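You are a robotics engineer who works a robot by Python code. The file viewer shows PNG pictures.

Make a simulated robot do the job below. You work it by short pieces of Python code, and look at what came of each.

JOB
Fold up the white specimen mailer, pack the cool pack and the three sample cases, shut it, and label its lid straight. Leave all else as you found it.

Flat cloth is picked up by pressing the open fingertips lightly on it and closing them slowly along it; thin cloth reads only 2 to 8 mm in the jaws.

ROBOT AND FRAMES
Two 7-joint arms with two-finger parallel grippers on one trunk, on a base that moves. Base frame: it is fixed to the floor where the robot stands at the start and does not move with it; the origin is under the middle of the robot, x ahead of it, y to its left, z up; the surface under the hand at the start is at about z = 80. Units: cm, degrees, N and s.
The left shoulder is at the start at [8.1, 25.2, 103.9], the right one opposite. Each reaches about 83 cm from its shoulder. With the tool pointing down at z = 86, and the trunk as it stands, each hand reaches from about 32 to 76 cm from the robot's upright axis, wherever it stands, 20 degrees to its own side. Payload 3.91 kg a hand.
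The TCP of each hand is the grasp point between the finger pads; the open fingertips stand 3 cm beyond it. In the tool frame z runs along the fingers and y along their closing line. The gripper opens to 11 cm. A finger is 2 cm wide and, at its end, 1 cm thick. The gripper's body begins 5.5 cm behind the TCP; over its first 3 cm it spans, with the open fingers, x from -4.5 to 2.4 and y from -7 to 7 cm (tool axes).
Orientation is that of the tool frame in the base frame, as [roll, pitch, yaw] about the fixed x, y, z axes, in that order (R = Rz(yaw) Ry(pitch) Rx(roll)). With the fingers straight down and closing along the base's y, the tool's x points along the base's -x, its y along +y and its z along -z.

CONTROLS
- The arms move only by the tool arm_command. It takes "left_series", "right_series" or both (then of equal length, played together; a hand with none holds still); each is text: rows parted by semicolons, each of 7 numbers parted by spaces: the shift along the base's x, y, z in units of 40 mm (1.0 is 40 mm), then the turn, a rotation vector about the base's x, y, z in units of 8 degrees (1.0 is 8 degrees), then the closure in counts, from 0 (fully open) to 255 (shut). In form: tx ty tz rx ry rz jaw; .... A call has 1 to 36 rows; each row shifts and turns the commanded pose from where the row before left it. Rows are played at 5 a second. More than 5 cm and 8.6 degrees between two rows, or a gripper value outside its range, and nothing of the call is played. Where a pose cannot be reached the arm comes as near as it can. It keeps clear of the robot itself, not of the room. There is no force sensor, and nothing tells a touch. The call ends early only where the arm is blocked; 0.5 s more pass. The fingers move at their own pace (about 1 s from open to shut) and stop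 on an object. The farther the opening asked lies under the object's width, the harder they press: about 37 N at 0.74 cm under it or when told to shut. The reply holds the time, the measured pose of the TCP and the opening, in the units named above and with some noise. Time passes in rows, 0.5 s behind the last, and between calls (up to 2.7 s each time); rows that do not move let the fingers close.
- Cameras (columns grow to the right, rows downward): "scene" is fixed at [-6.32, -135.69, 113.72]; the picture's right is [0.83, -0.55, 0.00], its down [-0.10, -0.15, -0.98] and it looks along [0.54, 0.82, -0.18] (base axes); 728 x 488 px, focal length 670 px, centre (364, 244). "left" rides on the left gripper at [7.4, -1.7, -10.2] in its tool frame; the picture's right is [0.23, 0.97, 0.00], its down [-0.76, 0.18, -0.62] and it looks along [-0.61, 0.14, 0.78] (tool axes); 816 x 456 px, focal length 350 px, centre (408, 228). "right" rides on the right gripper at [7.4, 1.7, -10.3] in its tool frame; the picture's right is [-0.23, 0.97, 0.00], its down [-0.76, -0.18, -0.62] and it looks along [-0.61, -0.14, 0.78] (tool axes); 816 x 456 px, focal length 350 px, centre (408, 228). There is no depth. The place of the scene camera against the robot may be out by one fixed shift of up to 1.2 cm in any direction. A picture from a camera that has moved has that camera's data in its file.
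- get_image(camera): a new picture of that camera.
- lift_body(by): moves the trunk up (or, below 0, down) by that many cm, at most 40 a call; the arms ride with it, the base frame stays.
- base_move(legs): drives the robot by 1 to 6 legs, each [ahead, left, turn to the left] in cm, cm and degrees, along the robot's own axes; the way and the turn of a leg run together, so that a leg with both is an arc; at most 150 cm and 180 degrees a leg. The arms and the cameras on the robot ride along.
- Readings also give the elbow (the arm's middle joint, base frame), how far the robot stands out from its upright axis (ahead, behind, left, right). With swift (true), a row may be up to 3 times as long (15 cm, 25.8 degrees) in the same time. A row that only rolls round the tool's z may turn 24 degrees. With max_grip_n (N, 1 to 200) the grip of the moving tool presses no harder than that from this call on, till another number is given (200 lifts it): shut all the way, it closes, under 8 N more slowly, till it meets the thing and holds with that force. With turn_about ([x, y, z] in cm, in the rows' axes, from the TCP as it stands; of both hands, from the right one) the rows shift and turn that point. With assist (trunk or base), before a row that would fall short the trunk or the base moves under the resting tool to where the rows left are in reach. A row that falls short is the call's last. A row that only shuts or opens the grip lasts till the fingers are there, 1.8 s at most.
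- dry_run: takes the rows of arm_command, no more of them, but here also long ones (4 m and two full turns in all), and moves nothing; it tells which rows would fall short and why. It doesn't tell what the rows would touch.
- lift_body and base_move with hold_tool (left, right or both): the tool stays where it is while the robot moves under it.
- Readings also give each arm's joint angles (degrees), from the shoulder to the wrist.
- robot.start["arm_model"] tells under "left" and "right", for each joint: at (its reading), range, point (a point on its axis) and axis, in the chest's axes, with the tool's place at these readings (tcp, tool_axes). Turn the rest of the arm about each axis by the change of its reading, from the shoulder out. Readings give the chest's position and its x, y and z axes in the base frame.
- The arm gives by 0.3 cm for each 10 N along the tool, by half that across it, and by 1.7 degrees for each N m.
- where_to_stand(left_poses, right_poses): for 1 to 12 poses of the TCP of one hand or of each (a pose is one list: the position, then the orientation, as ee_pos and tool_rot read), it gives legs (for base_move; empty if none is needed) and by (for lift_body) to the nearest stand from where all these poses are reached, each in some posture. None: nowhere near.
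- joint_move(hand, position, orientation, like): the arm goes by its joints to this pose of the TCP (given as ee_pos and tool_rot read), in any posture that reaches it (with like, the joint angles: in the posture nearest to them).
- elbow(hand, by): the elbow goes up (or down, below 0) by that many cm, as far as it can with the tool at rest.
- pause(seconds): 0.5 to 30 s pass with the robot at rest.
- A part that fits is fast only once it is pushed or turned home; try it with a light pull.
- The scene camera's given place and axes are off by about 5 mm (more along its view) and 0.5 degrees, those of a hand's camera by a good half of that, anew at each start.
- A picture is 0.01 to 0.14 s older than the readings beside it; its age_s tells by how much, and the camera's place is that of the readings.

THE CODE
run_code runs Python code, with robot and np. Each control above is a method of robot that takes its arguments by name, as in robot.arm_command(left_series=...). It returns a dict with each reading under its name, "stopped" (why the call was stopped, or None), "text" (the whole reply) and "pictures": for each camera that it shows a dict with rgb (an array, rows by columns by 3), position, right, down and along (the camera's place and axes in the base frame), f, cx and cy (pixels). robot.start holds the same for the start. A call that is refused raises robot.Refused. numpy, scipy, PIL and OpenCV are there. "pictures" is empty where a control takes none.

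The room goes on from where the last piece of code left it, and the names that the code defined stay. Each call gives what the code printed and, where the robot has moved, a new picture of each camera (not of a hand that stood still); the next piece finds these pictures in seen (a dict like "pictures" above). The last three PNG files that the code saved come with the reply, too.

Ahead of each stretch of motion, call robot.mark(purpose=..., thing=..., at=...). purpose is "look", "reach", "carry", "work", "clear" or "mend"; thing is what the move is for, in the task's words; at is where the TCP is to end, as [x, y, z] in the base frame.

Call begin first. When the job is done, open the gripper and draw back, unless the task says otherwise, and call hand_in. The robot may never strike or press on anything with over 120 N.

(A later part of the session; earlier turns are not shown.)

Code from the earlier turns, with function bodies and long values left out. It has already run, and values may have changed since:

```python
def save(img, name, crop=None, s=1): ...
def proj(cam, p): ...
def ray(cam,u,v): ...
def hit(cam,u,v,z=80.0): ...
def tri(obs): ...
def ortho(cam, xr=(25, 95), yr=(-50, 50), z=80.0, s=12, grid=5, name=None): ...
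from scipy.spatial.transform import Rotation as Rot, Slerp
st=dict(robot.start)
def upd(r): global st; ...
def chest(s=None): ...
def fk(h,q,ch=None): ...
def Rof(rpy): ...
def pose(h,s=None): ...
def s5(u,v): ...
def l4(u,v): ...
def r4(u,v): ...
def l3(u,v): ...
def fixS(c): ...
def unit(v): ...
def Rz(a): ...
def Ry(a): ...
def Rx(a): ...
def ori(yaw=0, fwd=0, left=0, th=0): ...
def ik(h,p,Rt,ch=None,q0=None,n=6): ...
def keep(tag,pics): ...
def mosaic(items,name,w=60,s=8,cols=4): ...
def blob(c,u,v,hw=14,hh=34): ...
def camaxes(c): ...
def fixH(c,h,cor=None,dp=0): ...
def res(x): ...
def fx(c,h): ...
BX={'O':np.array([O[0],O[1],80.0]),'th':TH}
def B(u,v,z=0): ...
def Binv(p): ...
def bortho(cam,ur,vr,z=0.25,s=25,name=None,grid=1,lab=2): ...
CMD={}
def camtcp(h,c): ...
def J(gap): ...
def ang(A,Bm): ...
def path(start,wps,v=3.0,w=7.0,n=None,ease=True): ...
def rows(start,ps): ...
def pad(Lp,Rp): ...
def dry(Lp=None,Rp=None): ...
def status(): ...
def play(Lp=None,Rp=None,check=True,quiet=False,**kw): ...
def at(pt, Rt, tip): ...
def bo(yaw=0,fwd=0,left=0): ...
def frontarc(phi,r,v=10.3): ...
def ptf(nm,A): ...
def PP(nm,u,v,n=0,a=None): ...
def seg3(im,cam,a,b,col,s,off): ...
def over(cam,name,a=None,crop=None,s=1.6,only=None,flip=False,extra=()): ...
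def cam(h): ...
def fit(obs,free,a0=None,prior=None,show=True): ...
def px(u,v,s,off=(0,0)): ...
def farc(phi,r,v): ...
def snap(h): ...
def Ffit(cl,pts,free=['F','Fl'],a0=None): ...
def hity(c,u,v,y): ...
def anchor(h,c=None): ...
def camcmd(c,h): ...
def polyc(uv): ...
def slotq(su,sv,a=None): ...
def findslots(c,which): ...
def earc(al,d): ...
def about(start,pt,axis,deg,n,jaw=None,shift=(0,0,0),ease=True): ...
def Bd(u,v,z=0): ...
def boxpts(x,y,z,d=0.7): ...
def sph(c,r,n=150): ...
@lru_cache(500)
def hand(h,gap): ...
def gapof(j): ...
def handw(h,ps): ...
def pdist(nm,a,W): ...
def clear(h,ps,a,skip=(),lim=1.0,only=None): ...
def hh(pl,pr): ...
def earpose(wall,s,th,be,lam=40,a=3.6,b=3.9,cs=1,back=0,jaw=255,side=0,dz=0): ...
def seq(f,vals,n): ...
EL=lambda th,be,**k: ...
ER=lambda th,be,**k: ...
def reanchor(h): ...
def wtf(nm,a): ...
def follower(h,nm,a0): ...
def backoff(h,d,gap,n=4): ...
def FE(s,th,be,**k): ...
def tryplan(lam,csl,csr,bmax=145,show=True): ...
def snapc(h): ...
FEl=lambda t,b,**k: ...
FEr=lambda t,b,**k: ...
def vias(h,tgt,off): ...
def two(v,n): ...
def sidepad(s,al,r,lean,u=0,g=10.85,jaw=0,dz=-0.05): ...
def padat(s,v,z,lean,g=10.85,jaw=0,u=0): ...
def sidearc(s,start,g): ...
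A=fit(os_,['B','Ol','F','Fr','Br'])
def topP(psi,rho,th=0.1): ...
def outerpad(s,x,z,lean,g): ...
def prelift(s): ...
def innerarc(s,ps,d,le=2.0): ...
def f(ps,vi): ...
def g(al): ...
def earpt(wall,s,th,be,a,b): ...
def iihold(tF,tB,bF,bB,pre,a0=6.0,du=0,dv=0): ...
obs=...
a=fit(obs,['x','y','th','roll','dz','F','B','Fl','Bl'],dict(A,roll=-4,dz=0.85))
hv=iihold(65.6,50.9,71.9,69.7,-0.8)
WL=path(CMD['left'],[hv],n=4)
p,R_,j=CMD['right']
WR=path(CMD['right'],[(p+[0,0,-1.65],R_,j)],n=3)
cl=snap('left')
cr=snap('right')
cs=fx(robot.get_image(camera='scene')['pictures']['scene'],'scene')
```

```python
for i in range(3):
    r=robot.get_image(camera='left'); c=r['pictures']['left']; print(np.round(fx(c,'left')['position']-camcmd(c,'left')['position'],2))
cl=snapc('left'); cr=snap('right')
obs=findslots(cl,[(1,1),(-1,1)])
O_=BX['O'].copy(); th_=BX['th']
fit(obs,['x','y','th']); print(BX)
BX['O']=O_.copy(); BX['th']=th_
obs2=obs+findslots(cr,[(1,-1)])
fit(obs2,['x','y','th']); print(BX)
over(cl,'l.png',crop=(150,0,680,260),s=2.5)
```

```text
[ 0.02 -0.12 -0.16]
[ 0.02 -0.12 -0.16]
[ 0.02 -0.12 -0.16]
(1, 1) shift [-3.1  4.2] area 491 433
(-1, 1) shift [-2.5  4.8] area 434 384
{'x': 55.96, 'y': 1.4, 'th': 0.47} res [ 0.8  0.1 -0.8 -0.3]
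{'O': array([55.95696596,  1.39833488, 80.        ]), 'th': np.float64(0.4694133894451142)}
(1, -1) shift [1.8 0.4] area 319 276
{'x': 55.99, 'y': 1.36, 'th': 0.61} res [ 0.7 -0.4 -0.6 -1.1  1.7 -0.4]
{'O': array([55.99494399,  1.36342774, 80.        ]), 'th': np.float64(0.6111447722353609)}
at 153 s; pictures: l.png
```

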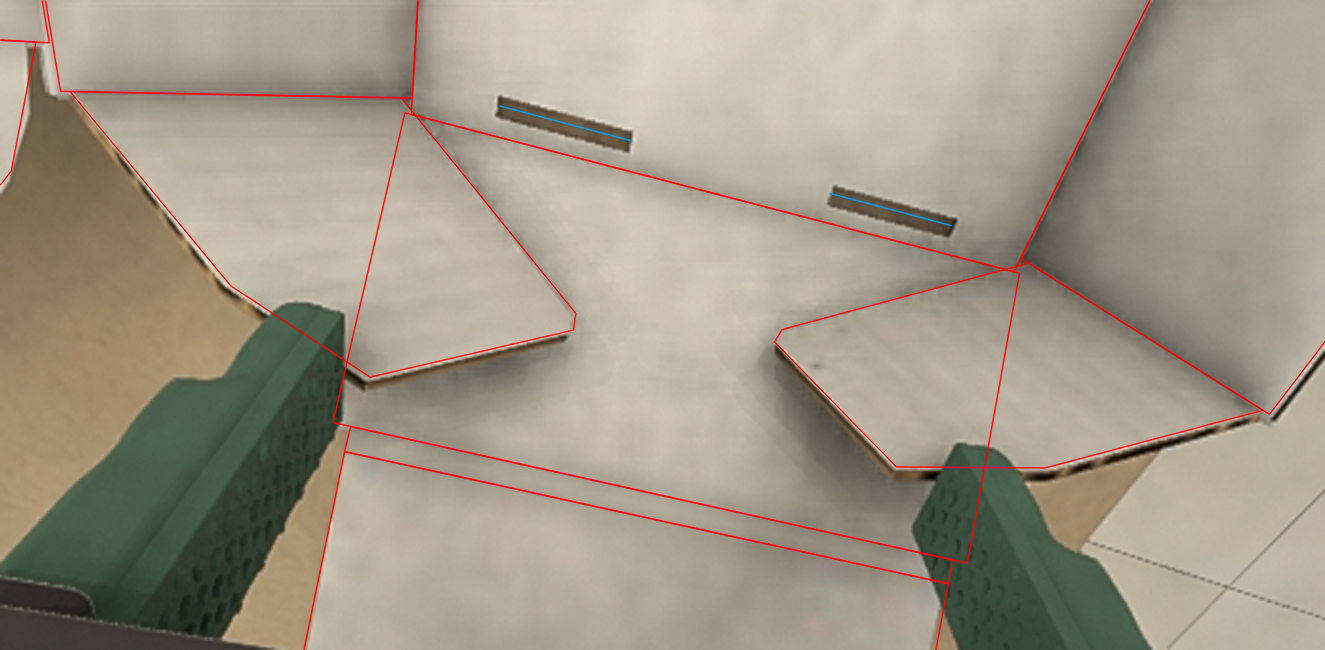

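```python
def ii(k,pre=0.3):
    return iihold(65.6+22.4*k,50.9+37.1*k,71.9+18.1*k,69.7+20.3*k,pre)
p,R_,j=CMD['right']; PR0=p.copy()
def gR(al):
    a,b=np.radians([al,41.2]); return [PR0+Bd(0,8.1*(np.cos(b)-np.cos(a)),8.1*(np.sin(a)-np.sin(b))),R_,255]
WL=[ii(0,-0.1),ii(0,0.25),ii(0,0.3)]+[ii(k) for k in np.arange(1,9)*0.05]
WR=[gR(41.2)]*3+seq(gR,[(41.2,),(80,)],8)
print([round(gapof(w[2]),2) for w in WL], hh(WL[-1],WR[-1]))
robot.mark(purpose='work',thing='mailer front and back walls',at=[float(x) for x in WL[-1][0]])
play(WL,WR)
k=0.4; A.update(F=65.6+22.4*k,B=50.9+37.1*k,Fl=71.9+18.1*k,Bl=69.7+20.3*k,Or=80,Ir=8,Fr=83,Br=83)
cl=snap('left'); over(cl,'l.png',s=1.6)
cr=snap('right'); over(cr,'r.png',s=1.4)
cs=fx(robot.get_image(camera='scene')['pictures']['scene'],'scene'); over(cs,'s.png',crop=(140,100,430,320),s=4.0)
```

```text
[10.3, 10.3, 10.3, 9.8, 9.3, 8.8, 8.3, 7.9, 7.4, 6.9, 6.5] 11.3
left box [ 0.49 13.05 11.1 ] err [ 0.05 -0.04  0.35] rot [ 0.4 -0.4  0.2] gap 6.43 q [136.1, 28.4, -126.9, 108.5, -83.4, 59.1, -15.7] elb [43.94, 38.66, 125.26]
right box [ -0.2  -13.85  14.94] err [ 0.07 -0.12 -0.07] rot [-0.1  0.2 -0.1] gap 0.2 q [118.0, 32.5, -96.7, 105.5, 91.3, -84.6, 72.1] elb [44.23, -40.72, 116.82]
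t 155.7 chest [12.74, 0.03, 116.48]
at 156 s; pictures: scene, right, left, l.png, r.png, s.png
```

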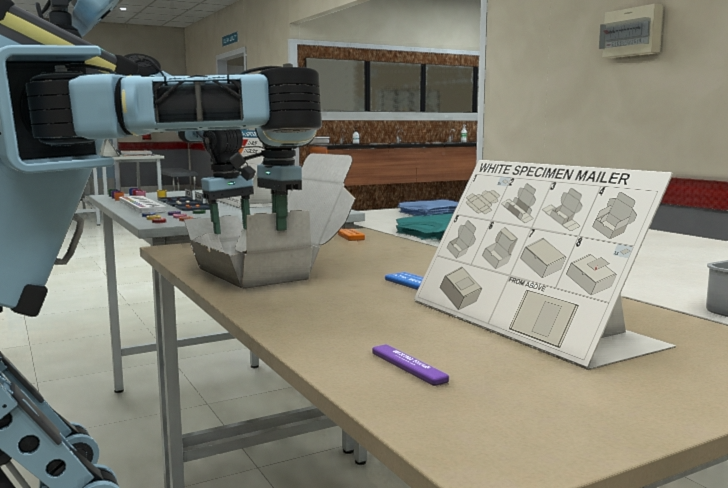

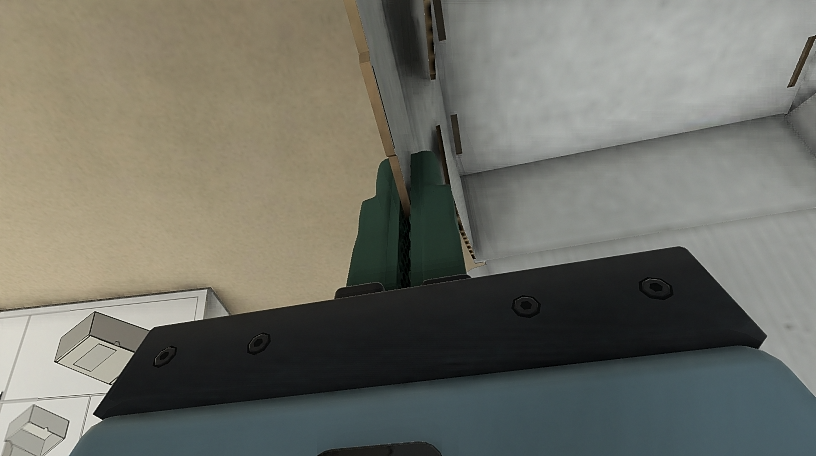

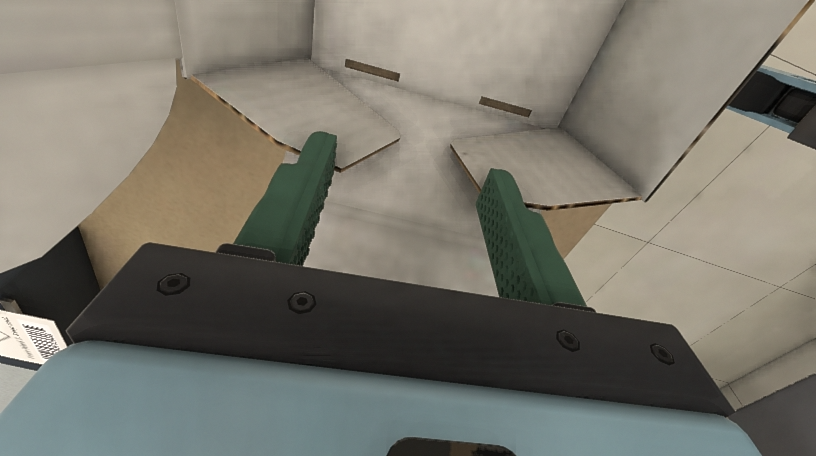

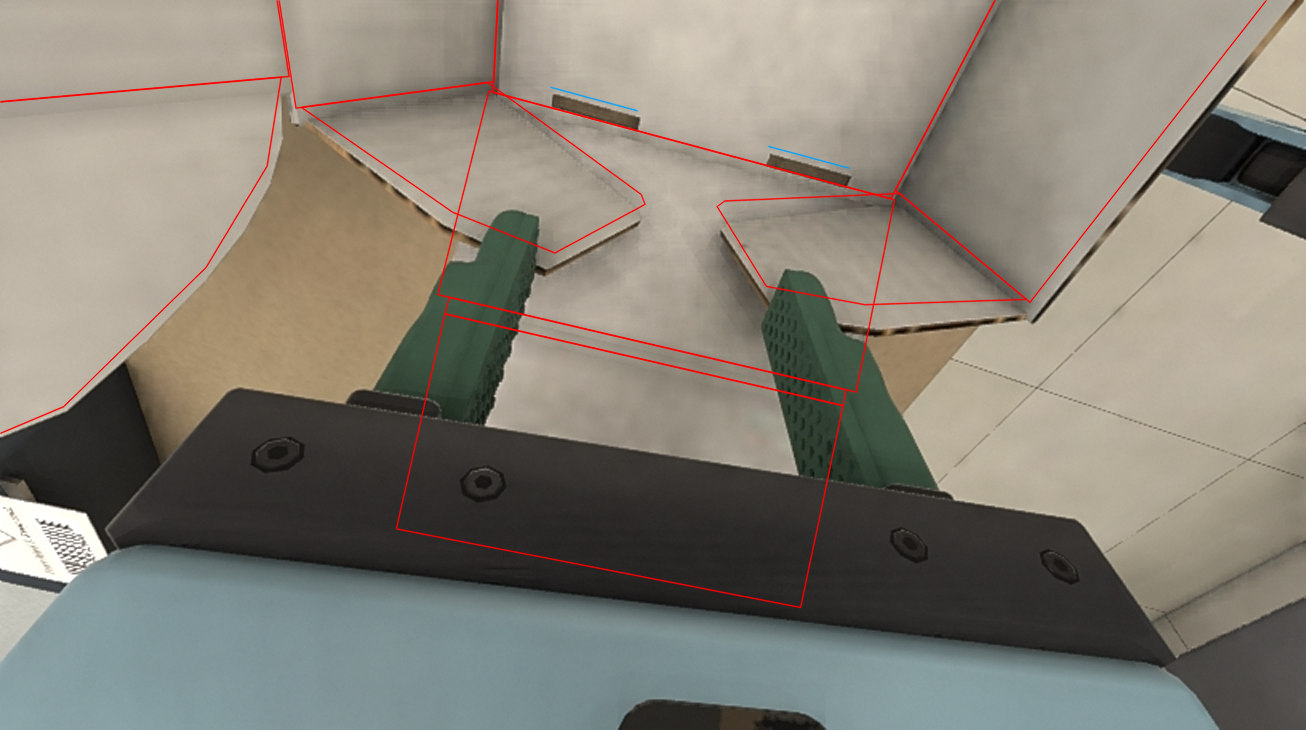

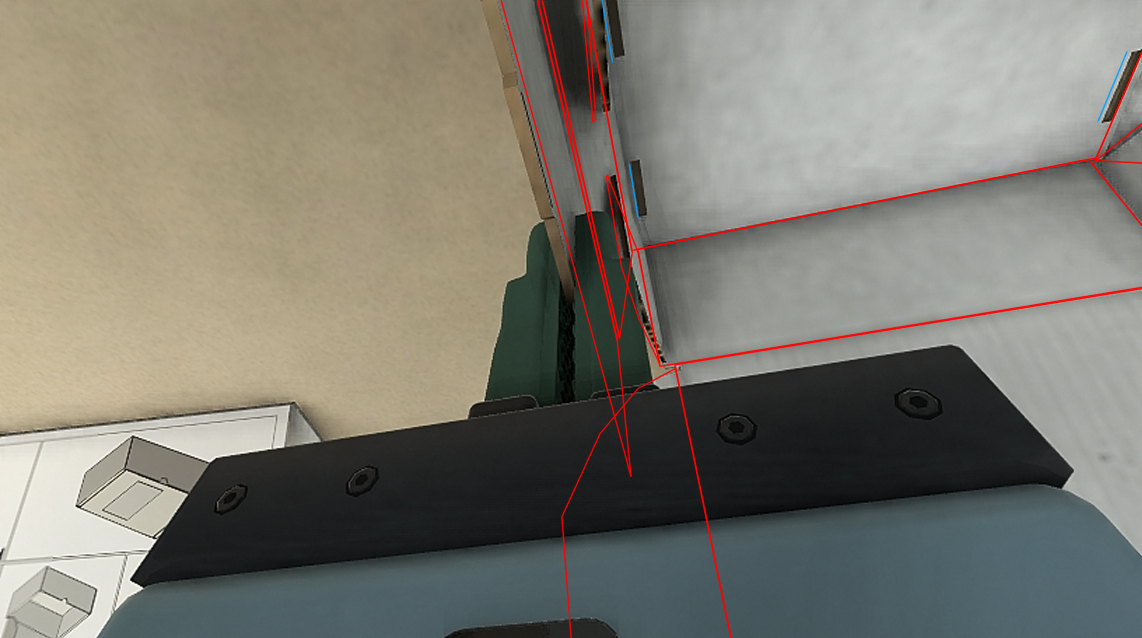

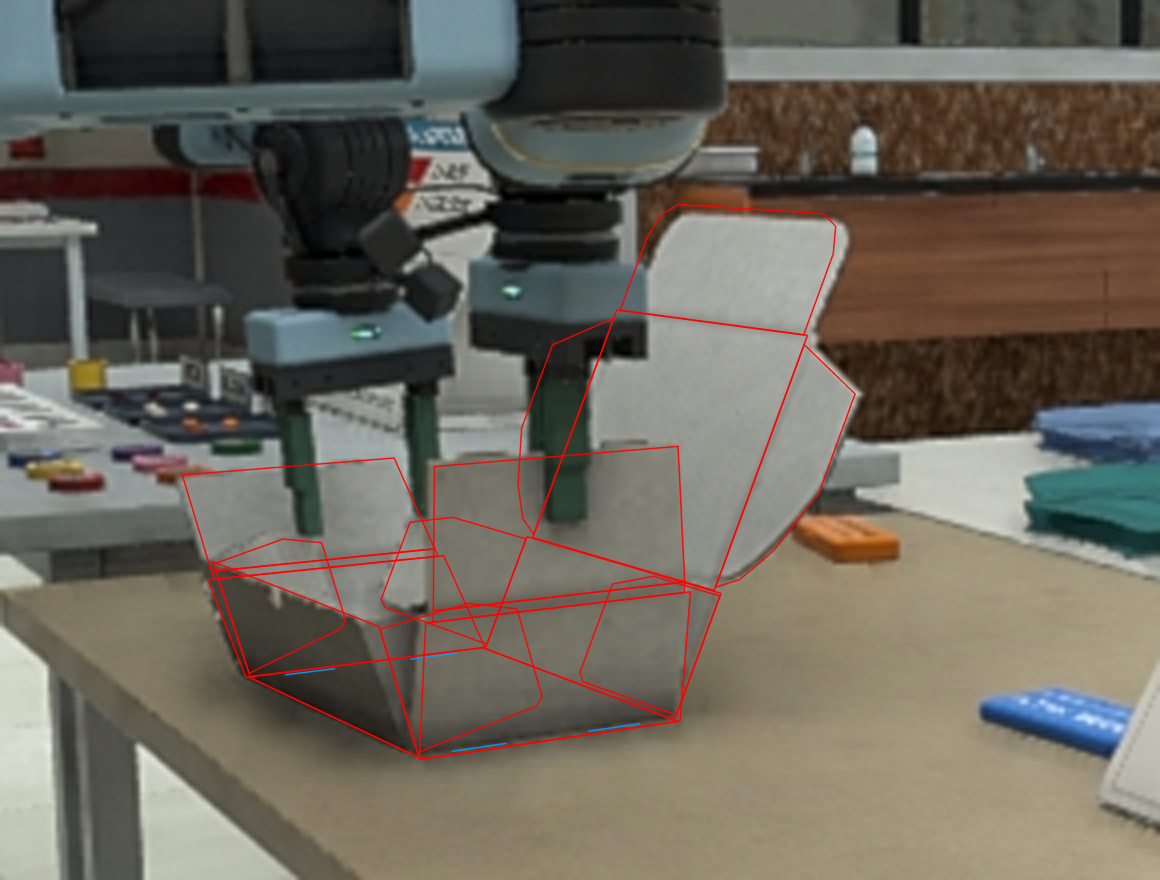

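```python
cl=snap('left'); cr=snap('right')
mosaic([(cl,340,170),(cl,399,139),(cl,451,146),(cl,547,208),(cl,192,76),(cl,643,198),(cl,280,144),(cl,478,185)],'m.png',w=40,s=8,cols=4)
obs=findslots(cl,[(1,1),(-1,1)])+findslots(cr,[(1,-1)])
fit(obs,['x','y','th']); print(BX)
```

```text
(1, 1) shift [0.9 8.3] area 485 440
(-1, 1) shift [-0.3  8.6] area 434 395
(1, -1) shift [ 1.1 -4.6] area 407 220
{'x': 55.75, 'y': 1.77, 'th': 0.15} res [ 0.5 -0.8 -0.3 -0.8  3.2 -0.5]
{'O': array([55.75098321,  1.76675972, 80.        ]), 'th': np.float64(0.15015188024032175)}
at 156 s; pictures: m.png
```

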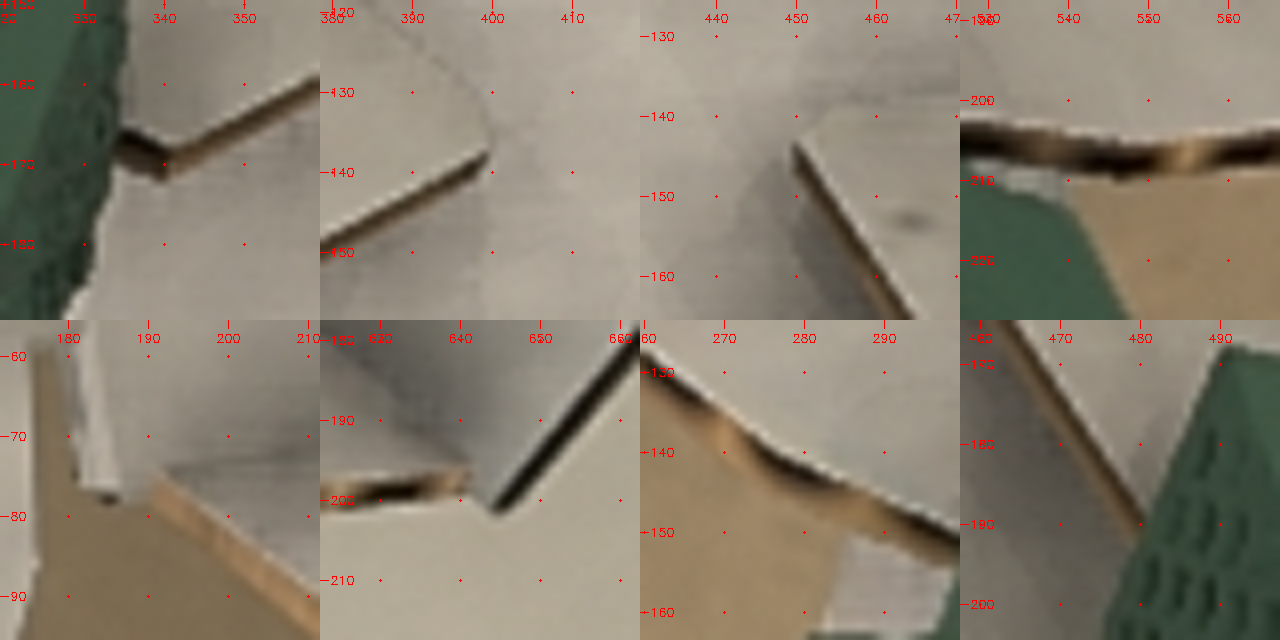

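```python
obs2=obs[:2]+[(cl,'Bl',(13.3,18.9),(340.3,167.5)),(cl,'Bl',(8.3,18.9),(399.3,137)),(cl,'Fl',(-8.3,18.9),(450.2,143.3)),(cl,'Fl',(-14.5,16.5),(548,205.7)),(cl,'Bl',(14.5,16.5),(276.5,139.7)),
 (cl,'Bl',(14.85,11.75),(191,74)),(cl,'F',(-15,11.7),(643.5,199.5)),(cl,'Fl',[(-8.3,18.9),(-13.3,18.9)],(480.5,188)),
 (cs,'Or',(-7.75,-12.05),(140+411/4,100+755/4))]
a=fit(obs2,['x','y','th','F','B','Fl','Bl','dz'],A); print(BX)
over(cl,'l.png',a,crop=(150,0,680,260),s=2.5)
p,Rt=pose('left'); g=st['left_finger_gap']
for nm,sg in(('Fl',1),('Bl',-1)):
    Rm,t=ptf(nm,a)
    for off in(0,1.0):
        q=Binv(p+Rt@np.array([0,sg*(g/2+off),3])); l=Rm.T@(q-t); print(nm,off,'box',q.round(2),'a %.2f b %.2f n %.2f'%(l[1]-11.7,abs(l[0])-7.6,l[2]),'chamfer b %.2f'%(6.9-0.5*(l[1]-11.7-4.8)))
```

```text
{'x': 55.72, 'y': 1.85, 'th': 0.01, 'F': 70.98, 'B': 63.26, 'Fl': 77.76, 'Bl': 77.47, 'dz': -0.11} res [ 0.7 -0.  -1.1  0.  -0.8 -0.5  0.4  0.1 -0.1 -0.  -0.6  0.2  1.   0.6
 -0.8  0.1  0.8 -0.4 -0.4 -1.3  0.9]
{'O': array([55.71632522,  1.84510823, 80.        ]), 'th': np.float64(0.006753714552191431)}
Fl 0 box [-2.36 12.56  7.88] a 7.52 b 5.71 n 0.76 chamfer b 5.54
Fl 1.0 box [-3.36 12.54  7.81] a 6.57 b 5.97 n 0.56 chamfer b 6.01
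Bl 0 box [ 4.05 12.64  8.33] a 6.94 b 5.81 n 0.58 chamfer b 5.83
Bl 1.0 box [ 5.05 12.65  8.4 ] a 6.10 b 6.32 n 0.38 chamfer b 6.25
at 156 s; pictures: l.png
```

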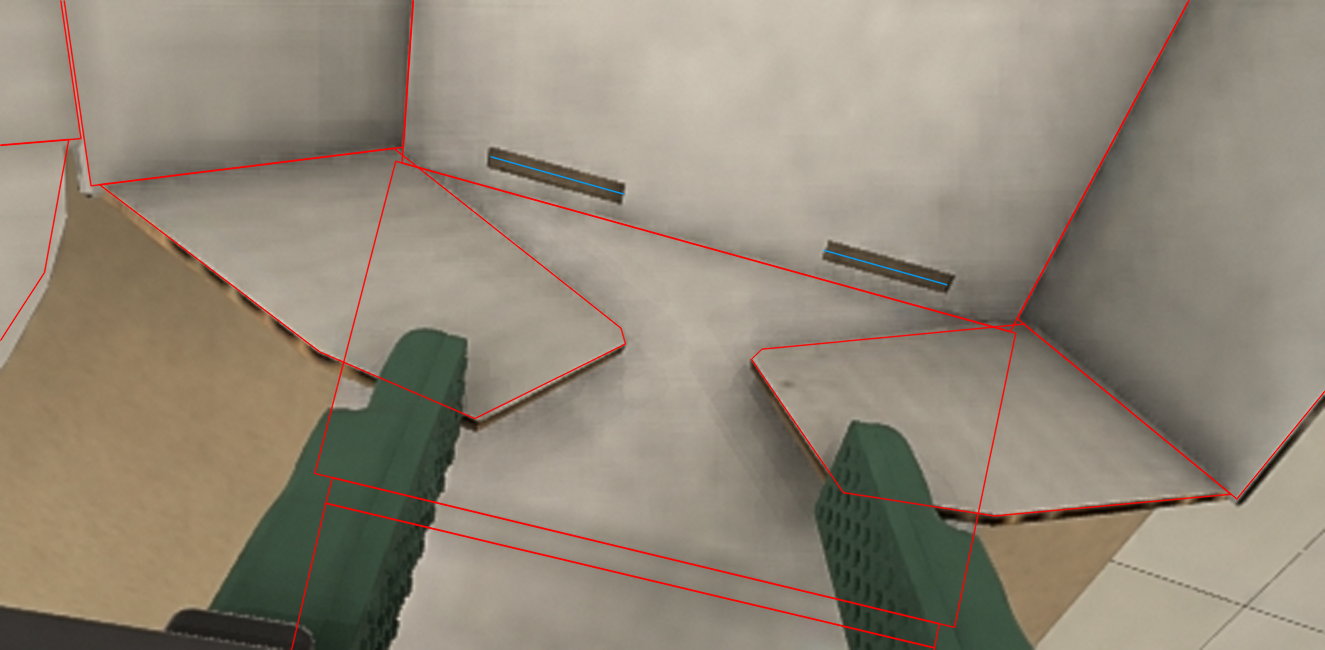

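```python
def iih(tF,tB,bF,bB,aF,aB):
    ch=lambda a:6.9-0.5*(a-4.8)
    Pf=earpt(-1,1,tF,bF,aF,ch(aF)); Pb=earpt(1,1,tB,bB,aB,ch(aB)); d=unit((Pb-Pf)*[1,0,1])
    return (Pf+Pb)/2,(Pb-Pf)@d-2.0,np.degrees(np.arctan2(d[2],d[0]))
A.update({k:a[k] for k in('F','B','Fl','Bl')})
S0=np.array([A['F'],A['B'],A['Fl'],A['Bl']]); S1=np.array([88.5,88,89,89])
m0,g0,t0=iih(*S0,6.55,6.1); p,R_,j=CMD['left']; tip0=p+R_@[0,0,3]
print(m0,g0,t0,Binv(tip0),gapof(j),np.degrees(np.arcsin(R_[0,2])))
OFF=Binv(tip0)-m0; dg=gapof(j)-g0; TL0=np.degrees(np.arcsin(R_[0,2])); RY=R_.copy()
def ii2(k):
    m,g,t=iih(*(S0+(S1-S0)*k),6.55,6.1)
    tl=np.interp(k,[0,1],[TL0,3.0]); Rt=Rot.from_rotvec([0,-np.radians(tl-TL0),0]).as_matrix()@RY
    return [at(B(*(m+OFF)),Rt,[0,0,3]),Rt,J(g+dg*(1-k))]
for k in np.linspace(0,1,5): print(iih(*(S0+(S1-S0)*k),6.55,6.1))
WL=[ii2(k) for k in np.arange(1,8)/13]
robot.mark(purpose='work',thing='mailer front and back walls',at=[float(x) for x in WL[-1][0]])
play(WL,None)
A.update(zip(('F','B','Fl','Bl'),S0+(S1-S0)*7/13))
cl=snap('left'); over(cl,'l.png',crop=(150,0,720,300),s=2.4)
cs=fx(robot.get_image(camera='scene')['pictures']['scene'],'scene'); over(cs,'s.png',crop=(140,100,430,320),s=4.0)
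```

```text
[ 0.79094423 13.15631688  8.17148141] 6.619304573852732 3.182367167706733 [ 0.7680593  12.61730187  7.75403449] 6.5 3.5568605255063144
(array([ 0.79094423, 13.15631688,  8.17148141]), np.float64(6.619304573852732), np.float64(3.182367167706733))
(array([ 0.64606279, 12.84794432,  7.86298432]), np.float64(5.05233436948356), np.float64(4.072657972675394))
(array([ 0.50603091, 12.53698614,  7.47265271]), np.float64(3.5737737124423363), np.float64(4.838638965544982))
(array([ 0.37480317, 12.22420961,  7.00779833]), np.float64(2.199993643322502), np.float64(5.32633552165588))
(array([ 0.25590421, 11.91038647,  6.47670773]), np.float64(0.9456395838416269), np.float64(5.155235131029022))
left box [ 0.17 12.01 10.23] err [-0.13  0.07  0.25] rot [ 0.2 -0.2  0.1] gap 3.21 q [135.0, 27.6, -126.8, 108.6, -83.9, 58.6, -14.7] elb [44.36, 38.57, 124.34]
right box [  0.2  -14.35  14.94] err [ 0.05 -0.13 -0.07] rot [ 0.1  0.2 -0.1] gap 0.2 q [118.0, 32.6, -96.6, 105.5, 91.4, -84.5, 72.0] elb [44.23, -40.72, 116.82]
t 157.6 chest [12.71, 0.03, 116.48]
at 158 s; pictures: scene, left, l.png, s.png
```

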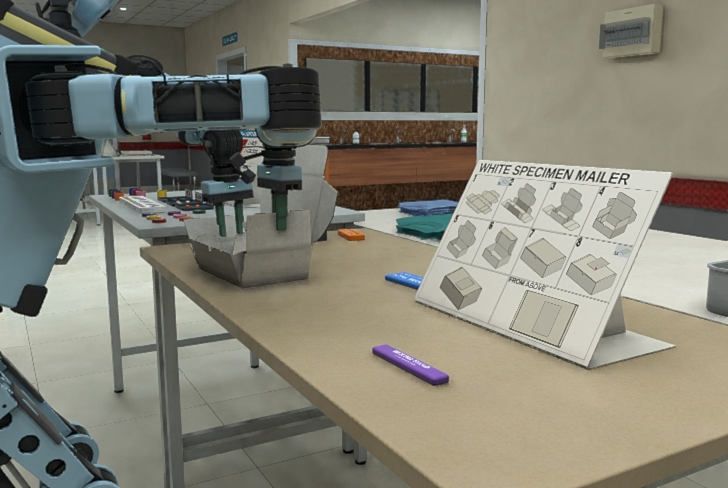

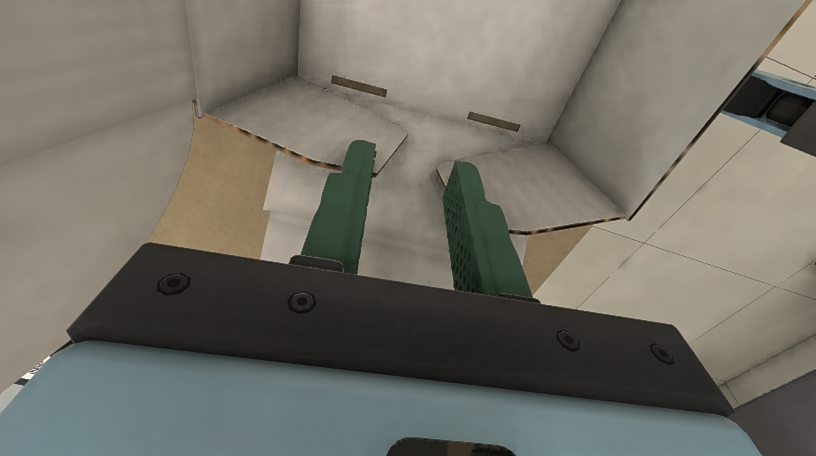

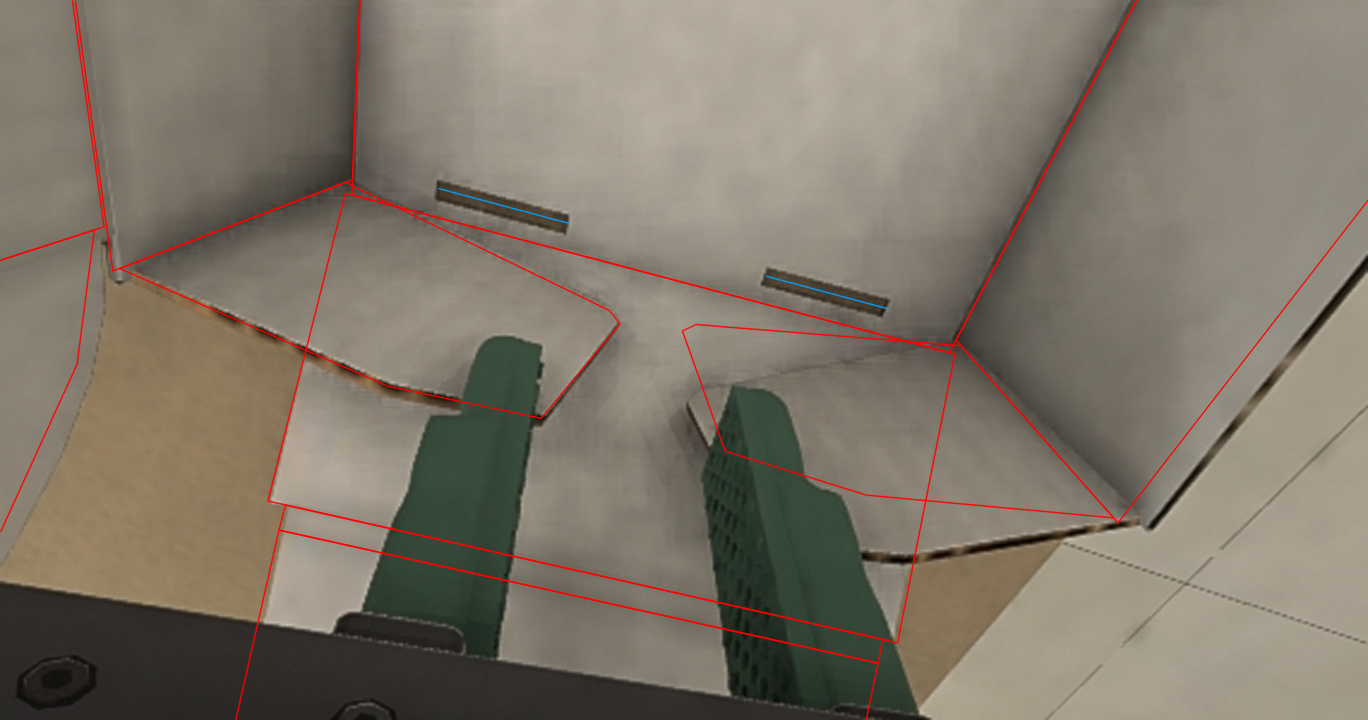

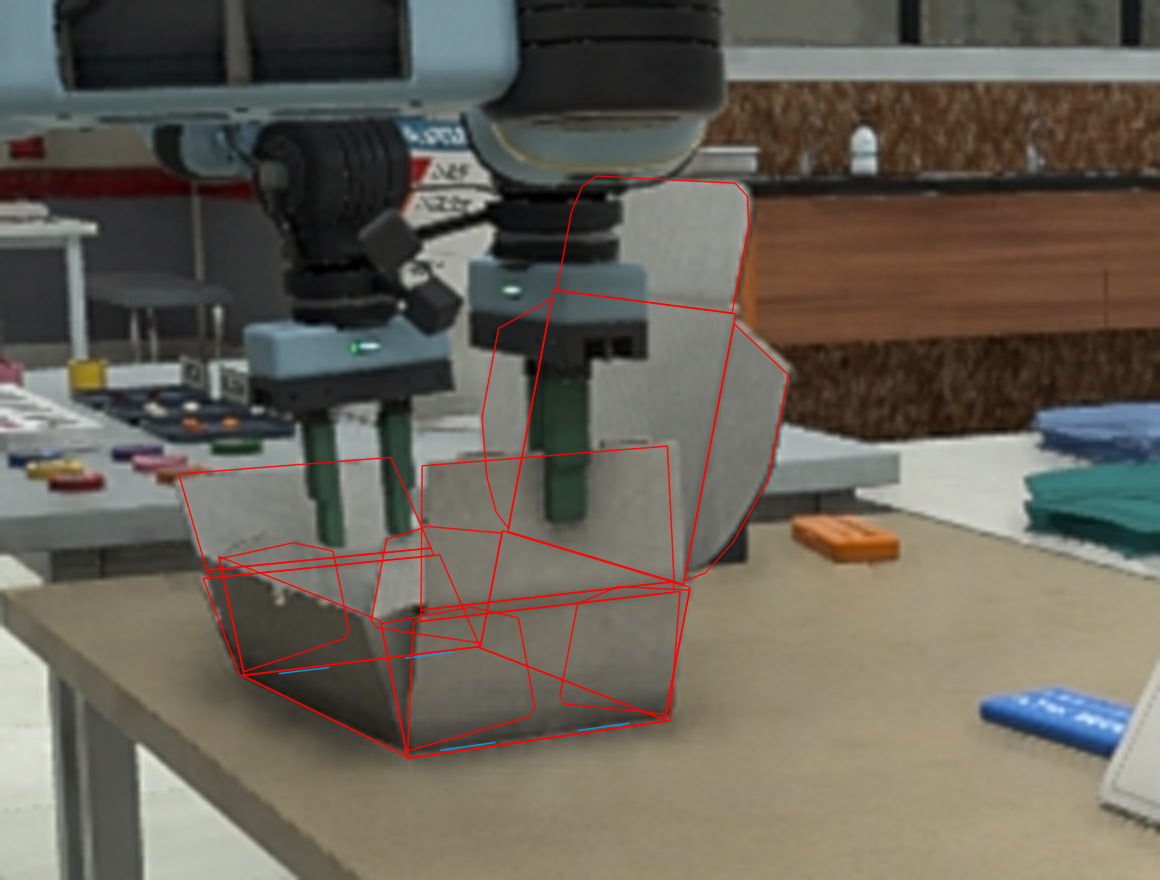

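```python
cl=snap('left'); cr=snap('right')
save(cl,'a.png',crop=(400,110,680,280),s=4.5)
mosaic([(cl,437,168),(cl,524,232),(cl,628,218),(cl,375,175),(cl,407,135),(cl,312,161),(cl,445,186),(cl,200,115)],'m.png',w=40,s=8,cols=4)
over(cr,'r.png',s=1.5)
```

```text
at 158 s; pictures: a.png, m.png, r.png
```

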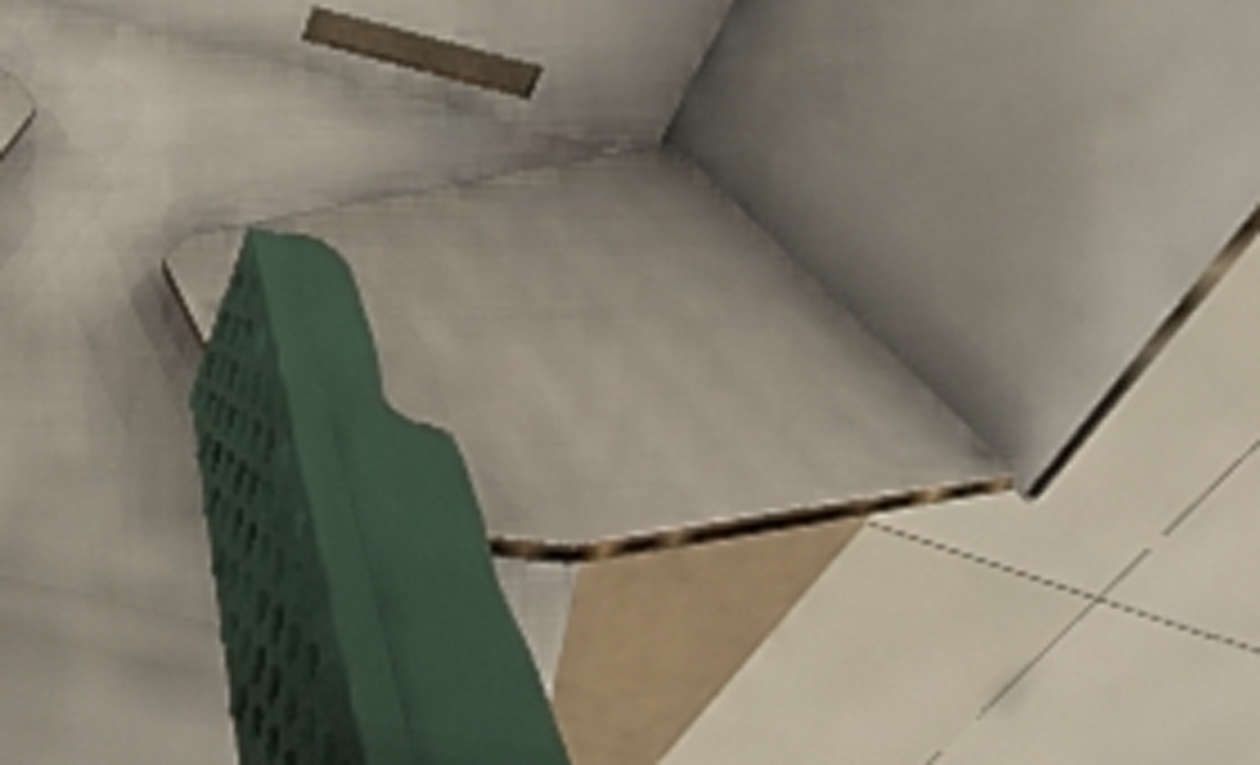

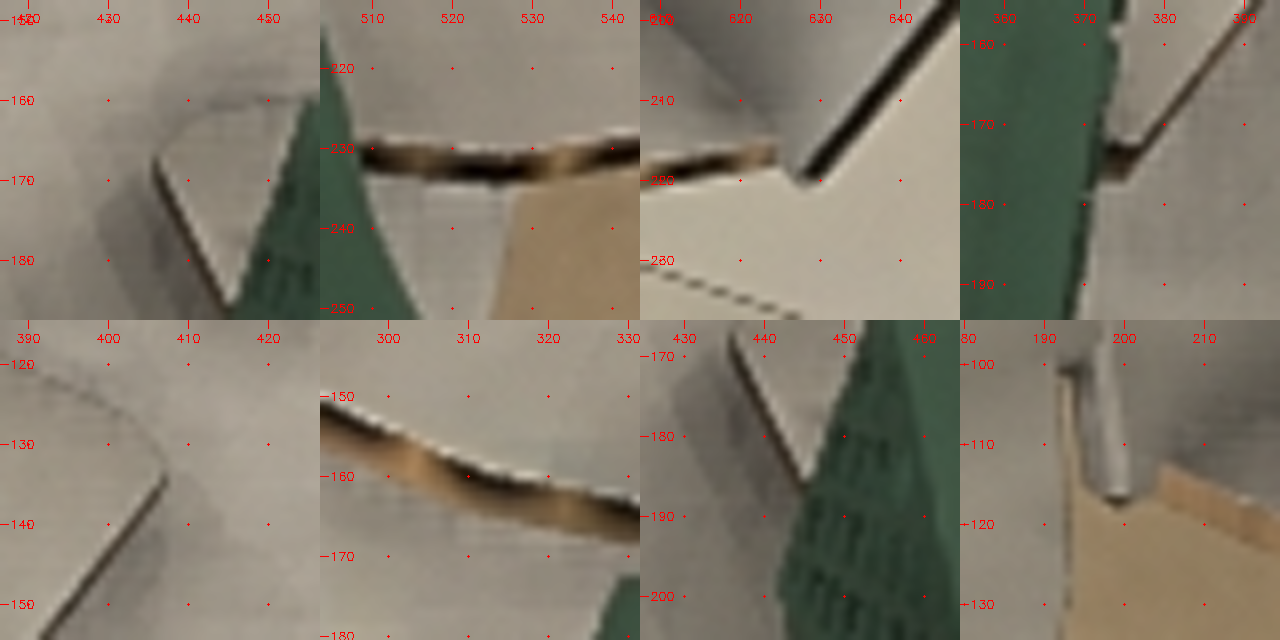

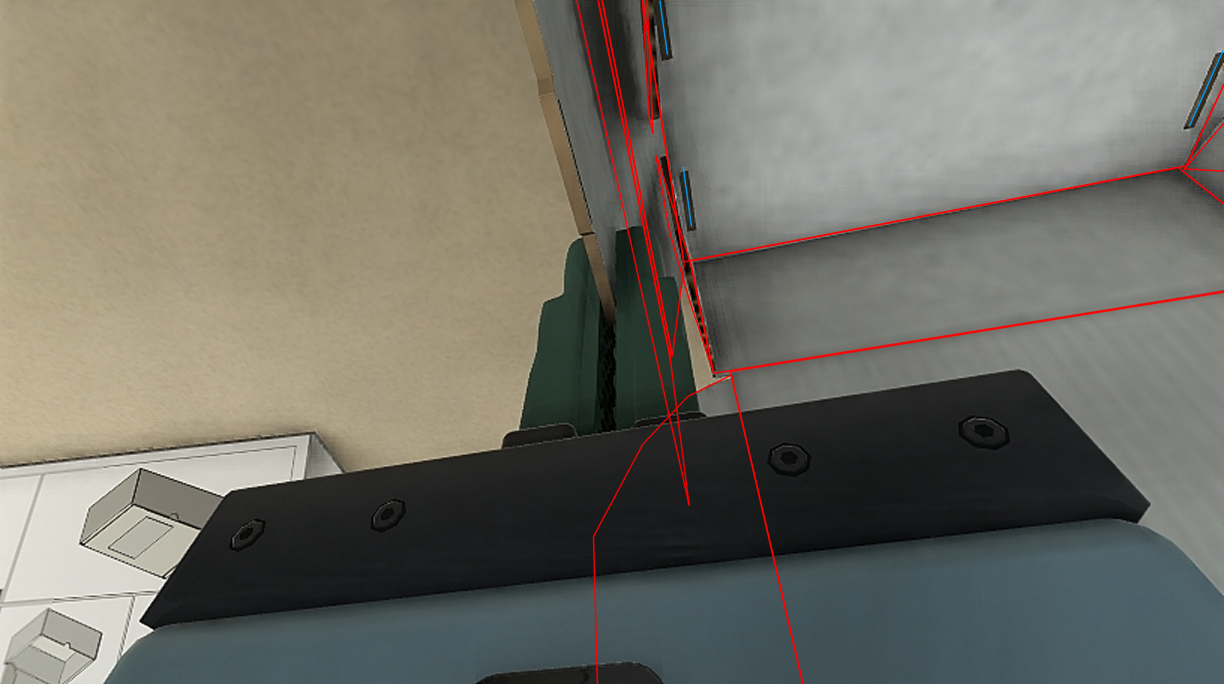

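```python
obs=findslots(cl,[(1,1),(-1,1)])
obs2=obs+[(cl,'Bl',(13.3,18.9),(376.5,173)),(cl,'Bl',(8.3,18.9),(407,133.5)),(cl,'Fl',(-8.3,18.9),(436.2,167)),(cl,'Fl',(-14.5,16.5),(526,230.6)),(cl,'Bl',(14.5,16.5),(311,158.5)),
 (cl,'Bl',(14.85,11.75),(204.5,112.3)),(cl,'F',(-15,11.7),(627,219.5)),(cl,'Fl',[(-8.3,18.9),(-13.3,18.9)],(445.6,186))]
O_=BX['O'].copy(); th_=BX['th']
a=fit(obs2,['x','y','F','B','Fl','Bl','dz'],A); print(BX)
over(cl,'l.png',a,crop=(150,0,720,300),s=2.4)
p,Rt=pose('left'); g=st['left_finger_gap']
for nm,sg in(('Fl',1),('Bl',-1)):
    Rm,t=ptf(nm,a)
    for off in(0,1.0):
        q=Binv(p+Rt@np.array([0,sg*(g/2+off),3])); l=Rm.T@(q-t); print(nm,off,'box',q.round(2),'a %.2f b %.2f n %.2f'%(l[1]-11.7,abs(l[0])-7.6,l[2]),'chamfer b %.2f'%(6.9-0.5*(l[1]-11.7-4.8)))
print('Fl tip top',Binv(PP('Fl',-13.3,18.9,a=a)),'knee',Binv(PP('Fl',-14.5,16.5,a=a)),'bottom',Binv(PP('Fl',-7.9,18.5,a=a)),Binv(PP('Fl',-8.3,18.9,a=a)))
```

```text
(1, 1) shift [-1.1  0.5] area 474 424
(-1, 1) shift [-0.6  0.1] area 426 376
{'x': 55.74, 'y': 1.96, 'F': 73.11, 'B': 76.63, 'Fl': 72.96, 'Bl': 84.18, 'dz': -0.23} res [ 1.1  0.3 -1.   0.3 -1.1 -0.8  0.7  0.1 -0.4 -0.  -0.4  0.1  1.5  1.
 -1.   0.3  0.7 -1.5 -0.3]
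{'O': array([55.73560531,  1.96477012, 80.        ]), 'th': np.float64(0.006753714552191431)}
Fl 0 box [-1.27 11.89  7.14] a 7.85 b 5.07 n 2.21 chamfer b 5.38
Fl 1.0 box [-2.27 11.88  7.08] a 6.92 b 5.30 n 1.93 chamfer b 5.84
Bl 0 box [ 1.93 11.93  7.33] a 7.22 b 5.90 n 0.51 chamfer b 5.69
Bl 1.0 box [ 2.93 11.94  7.39] a 6.26 b 6.19 n 0.40 chamfer b 6.17
Fl tip top [-2.66897329 13.80933228  7.37448149] knee [-5.21333352 13.10622152  7.85600644] bottom [-1.46599007 13.69214715  2.09630955] [-1.21625609 13.80933228  2.59017248]
@lru_cache(500)
at 158 s; pictures: l.png
```

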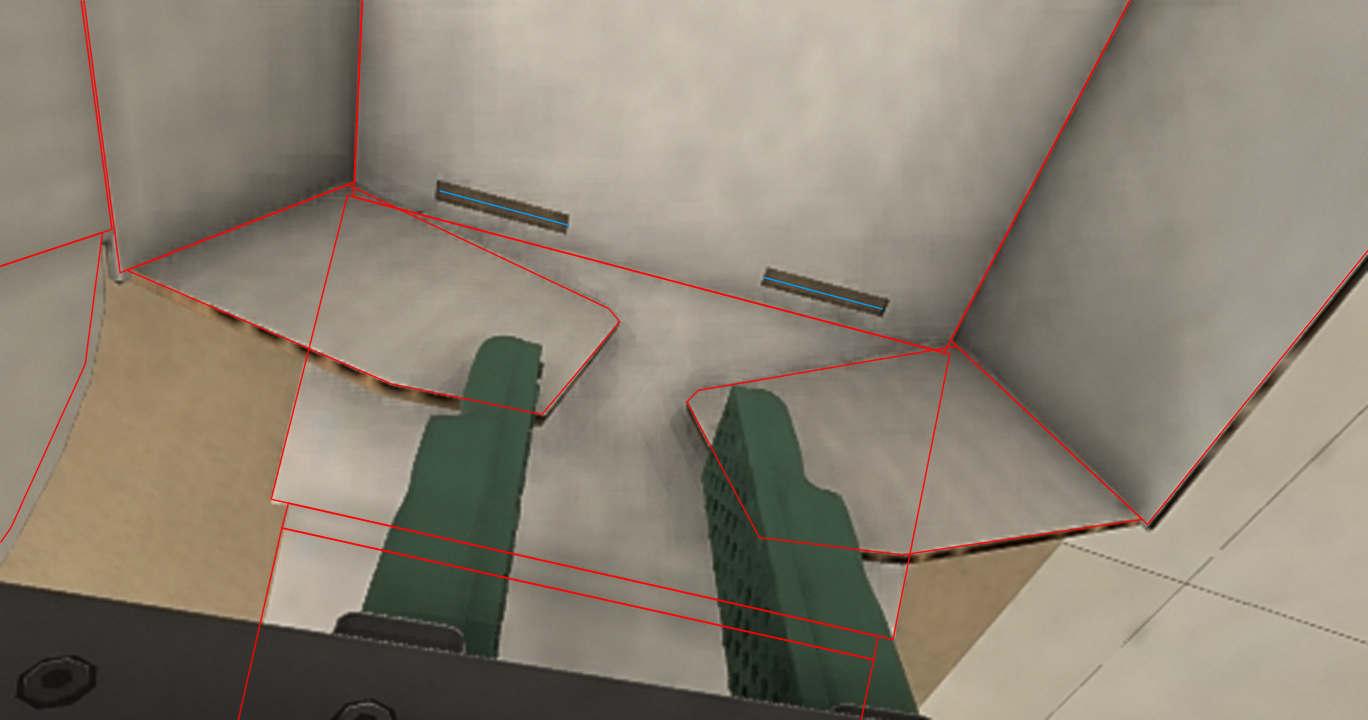

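```python
A.update({k:a[k] for k in('F','B','Fl','Bl')})
ch=lambda a:6.9-0.5*(a-4.8)
aB,aF=6.26,6.05
p,R_,j=CMD['left']; g=gapof(j)
Q0=Binv(p+R_@np.array([0,-(g/2+1),3])); QF0=Binv(p+R_@np.array([0,(g/2+1),3])); E0=earpt(1,1,A['B'],A['Bl'],aB,ch(aB)); OB=Q0-E0
print('Q0',Q0.round(2),'E0',E0.round(2),'off',OB.round(2),'QF0',QF0.round(2))
def two(Pf,Pb):
    y=unit(Pf-Pb); z=np.array([0,0,-1.]); z=unit(z-y*(z@y)); x=np.cross(y,z); Rt=Rz(BX['th'])@np.stack([x,y,z],1)
    return [at(B(*((Pf+Pb)/2)),Rt,[0,0,3]),Rt,J(np.linalg.norm(Pf-Pb)-2)]
PB=lambda t,b:earpt(1,1,t,b,aB,ch(aB))+OB
PF=lambda t,b:earpt(-1,1,t,b,aF,ch(aF))+[OB[0],0,OB[2]]
print(two(QF0,Q0)[0]-p,ang(two(QF0,Q0)[1],R_))
F0,B0=A['F'],A['B']; pf=PF(F0,73); print(pf)
W=[two(QF0+[-0.35,0,0.6],PB(B0,84.2)),two(QF0+[-0.7,0.1,1.2],PB(B0,83.5)),two(pf+[0.45,-0.9,0.75],PB(B0,79.5)),two(pf+[0.1,-0.15,0.7],PB(B0,75.5)),two(pf+[0.1,0,0.3],PB(B0,74)),two(pf+[0.1,0,0],PB(B0,74))]
a0=CMD['left']
for w in W: print(Binv(w[0]).round(2),round(gapof(w[2]),2),round(ang(a0[1],w[1]),1),clear('left',w,A,lim=0.8),hh(w,CMD['right'])); a0=w
```

```text
Q0 [ 3.09 11.86  7.14] E0 [ 2.97 12.43  7.59] off [ 0.12 -0.58 -0.45] QF0 [-2.2  11.8   6.84]
[-1.78877523e-06  1.67721394e-04  4.68138239e-09] 0.0032034248419883257
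[-3.76587384 13.56884881  7.38157886]
[ 0.43 11.83 10.28] 3.6 6.3 [('f-', 'Bl', -0.0)] 10.6
[ 0.54 11.92 10.55] 4.1 5.5 [('f-', 'Bl', -0.1)] 10.7
[ 0.38 12.5  10.59] 4.6 3.0 [('f+', 'Fl', 0.4), ('f-', 'Bl', -0.1)] 11.1
[ 0.21 13.07 10.56] 5.0 2.6 [('f+', 'Fl', 0.3), ('f-', 'Bl', 0.0)] 11.5
[ 0.07 13.24 10.38] 5.0 3.2 [('f+', 'Fl', 0.0), ('f-', 'Bl', -0.0)] 11.8
[-0.06 13.25 10.23] 5.0 2.5 [('f+', 'Fl', -0.0), ('f-', 'Bl', -0.0)] 11.8
at 158 s; pictures: none, as the robot has not moved
```

```python
jj=round(W[-1][2])
for w in W[3:]: w[2]=jj
robot.mark(purpose='mend',thing='mailer front left ear',at=[float(x) for x in W[-1][0]])
play(W,None)
A.update(Bl=74,Fl=73)
cl=snap('left'); over(cl,'l.png',dict(A,dz=-0.2),crop=(150,0,720,300),s=2.4)
```

```text
left box [ 0.07 13.24 10.55] err [ 0.13 -0.01  0.32] rot [ 0.1  0.  -0.1] gap 4.9 q [133.3, 29.4, -125.3, 105.4, -77.5, 62.5, -27.8] elb [43.66, 39.17, 123.83]
right box [  0.25 -14.45  14.92] err [ 0.12 -0.12 -0.09] rot [ 0.1  0.2 -0.4] gap 0.25 q [117.6, 32.6, -96.8, 105.5, 91.2, -84.2, 72.3] elb [44.3, -40.61, 116.98]
t 159.1 chest [12.65, -0.07, 116.69]
at 159 s; pictures: scene, left, l.png
```

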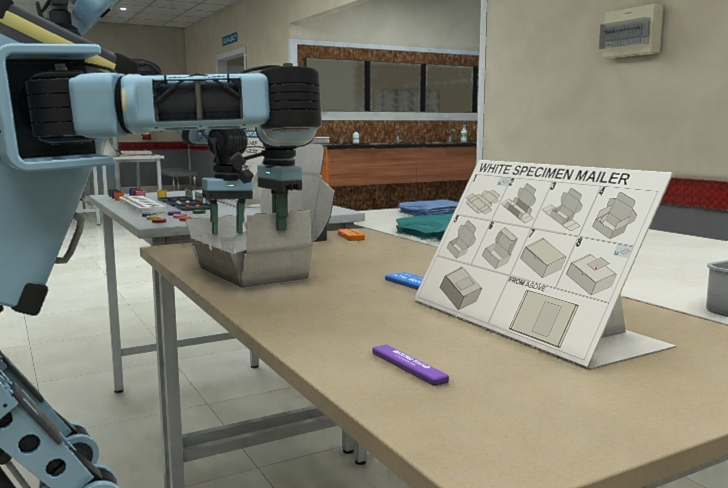

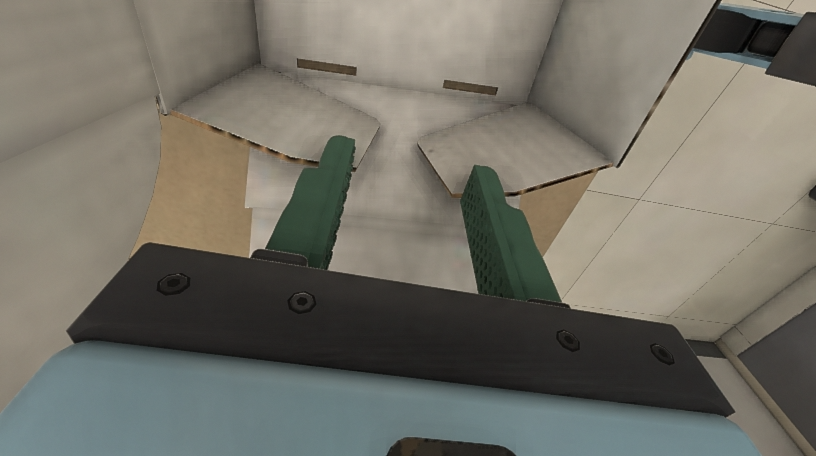

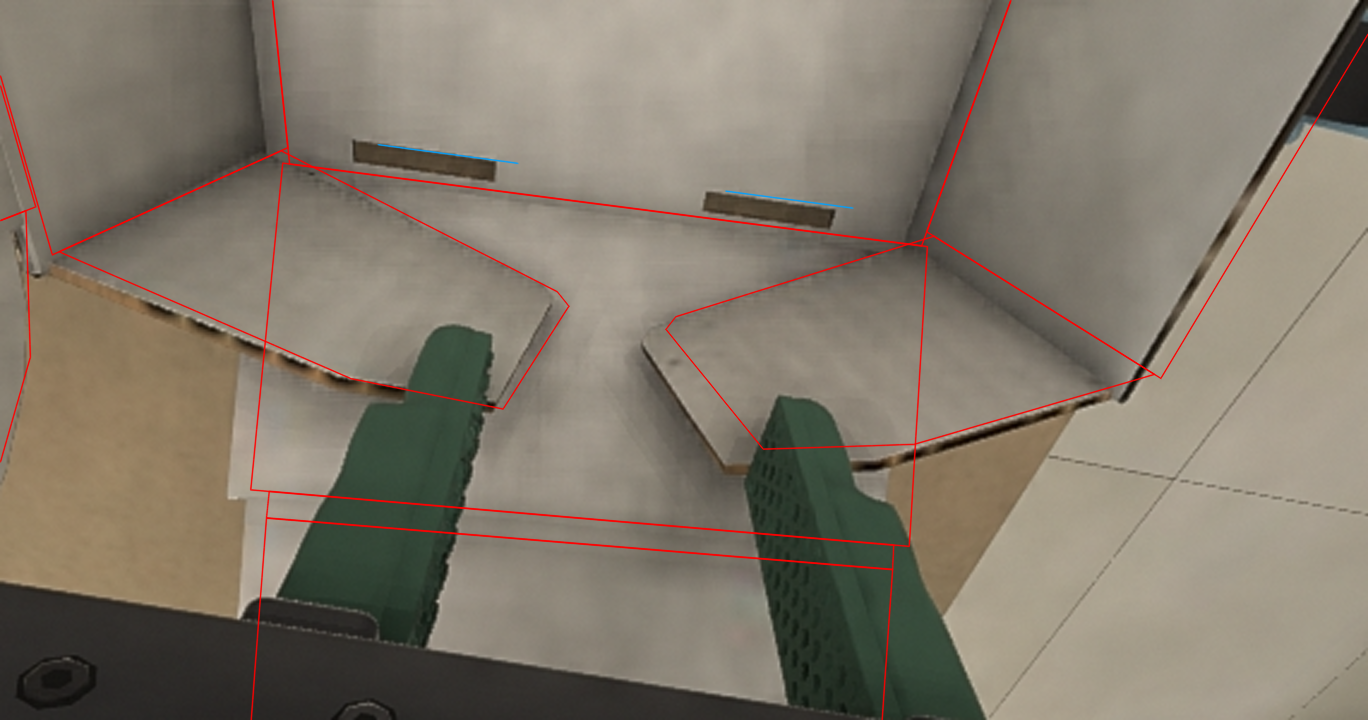

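```python
cl=snap('left'); cr=snap('right')
mosaic([(cl,418,143),(cl,452,195),(cl,516,193),(cl,618,166),(cl,356,168),(cl,379,127),(cl,289,157),(cl,171,112)],'m.png',w=40,s=8,cols=4)
obs=findslots(cl,[(1,1),(-1,1)])+findslots(cr,[(1,-1)])
fit(obs,['x','y','th','dz'],dict(A,dz=-0.2)); over(cr,'r.png',s=1.5)
```

```text
(1, 1) shift [-9.5  2. ] area 545 483
(-1, 1) shift [-9.1  3.5] area 464 419
(1, -1) shift [-3.2  4.9] area 574 227
{'x': 56.09, 'y': 2.04, 'th': -0.76, 'dz': 0.37} res [-1.  -1.   1.1 -0.2  4.4 -0.5]
at 159 s; pictures: m.png, r.png
```

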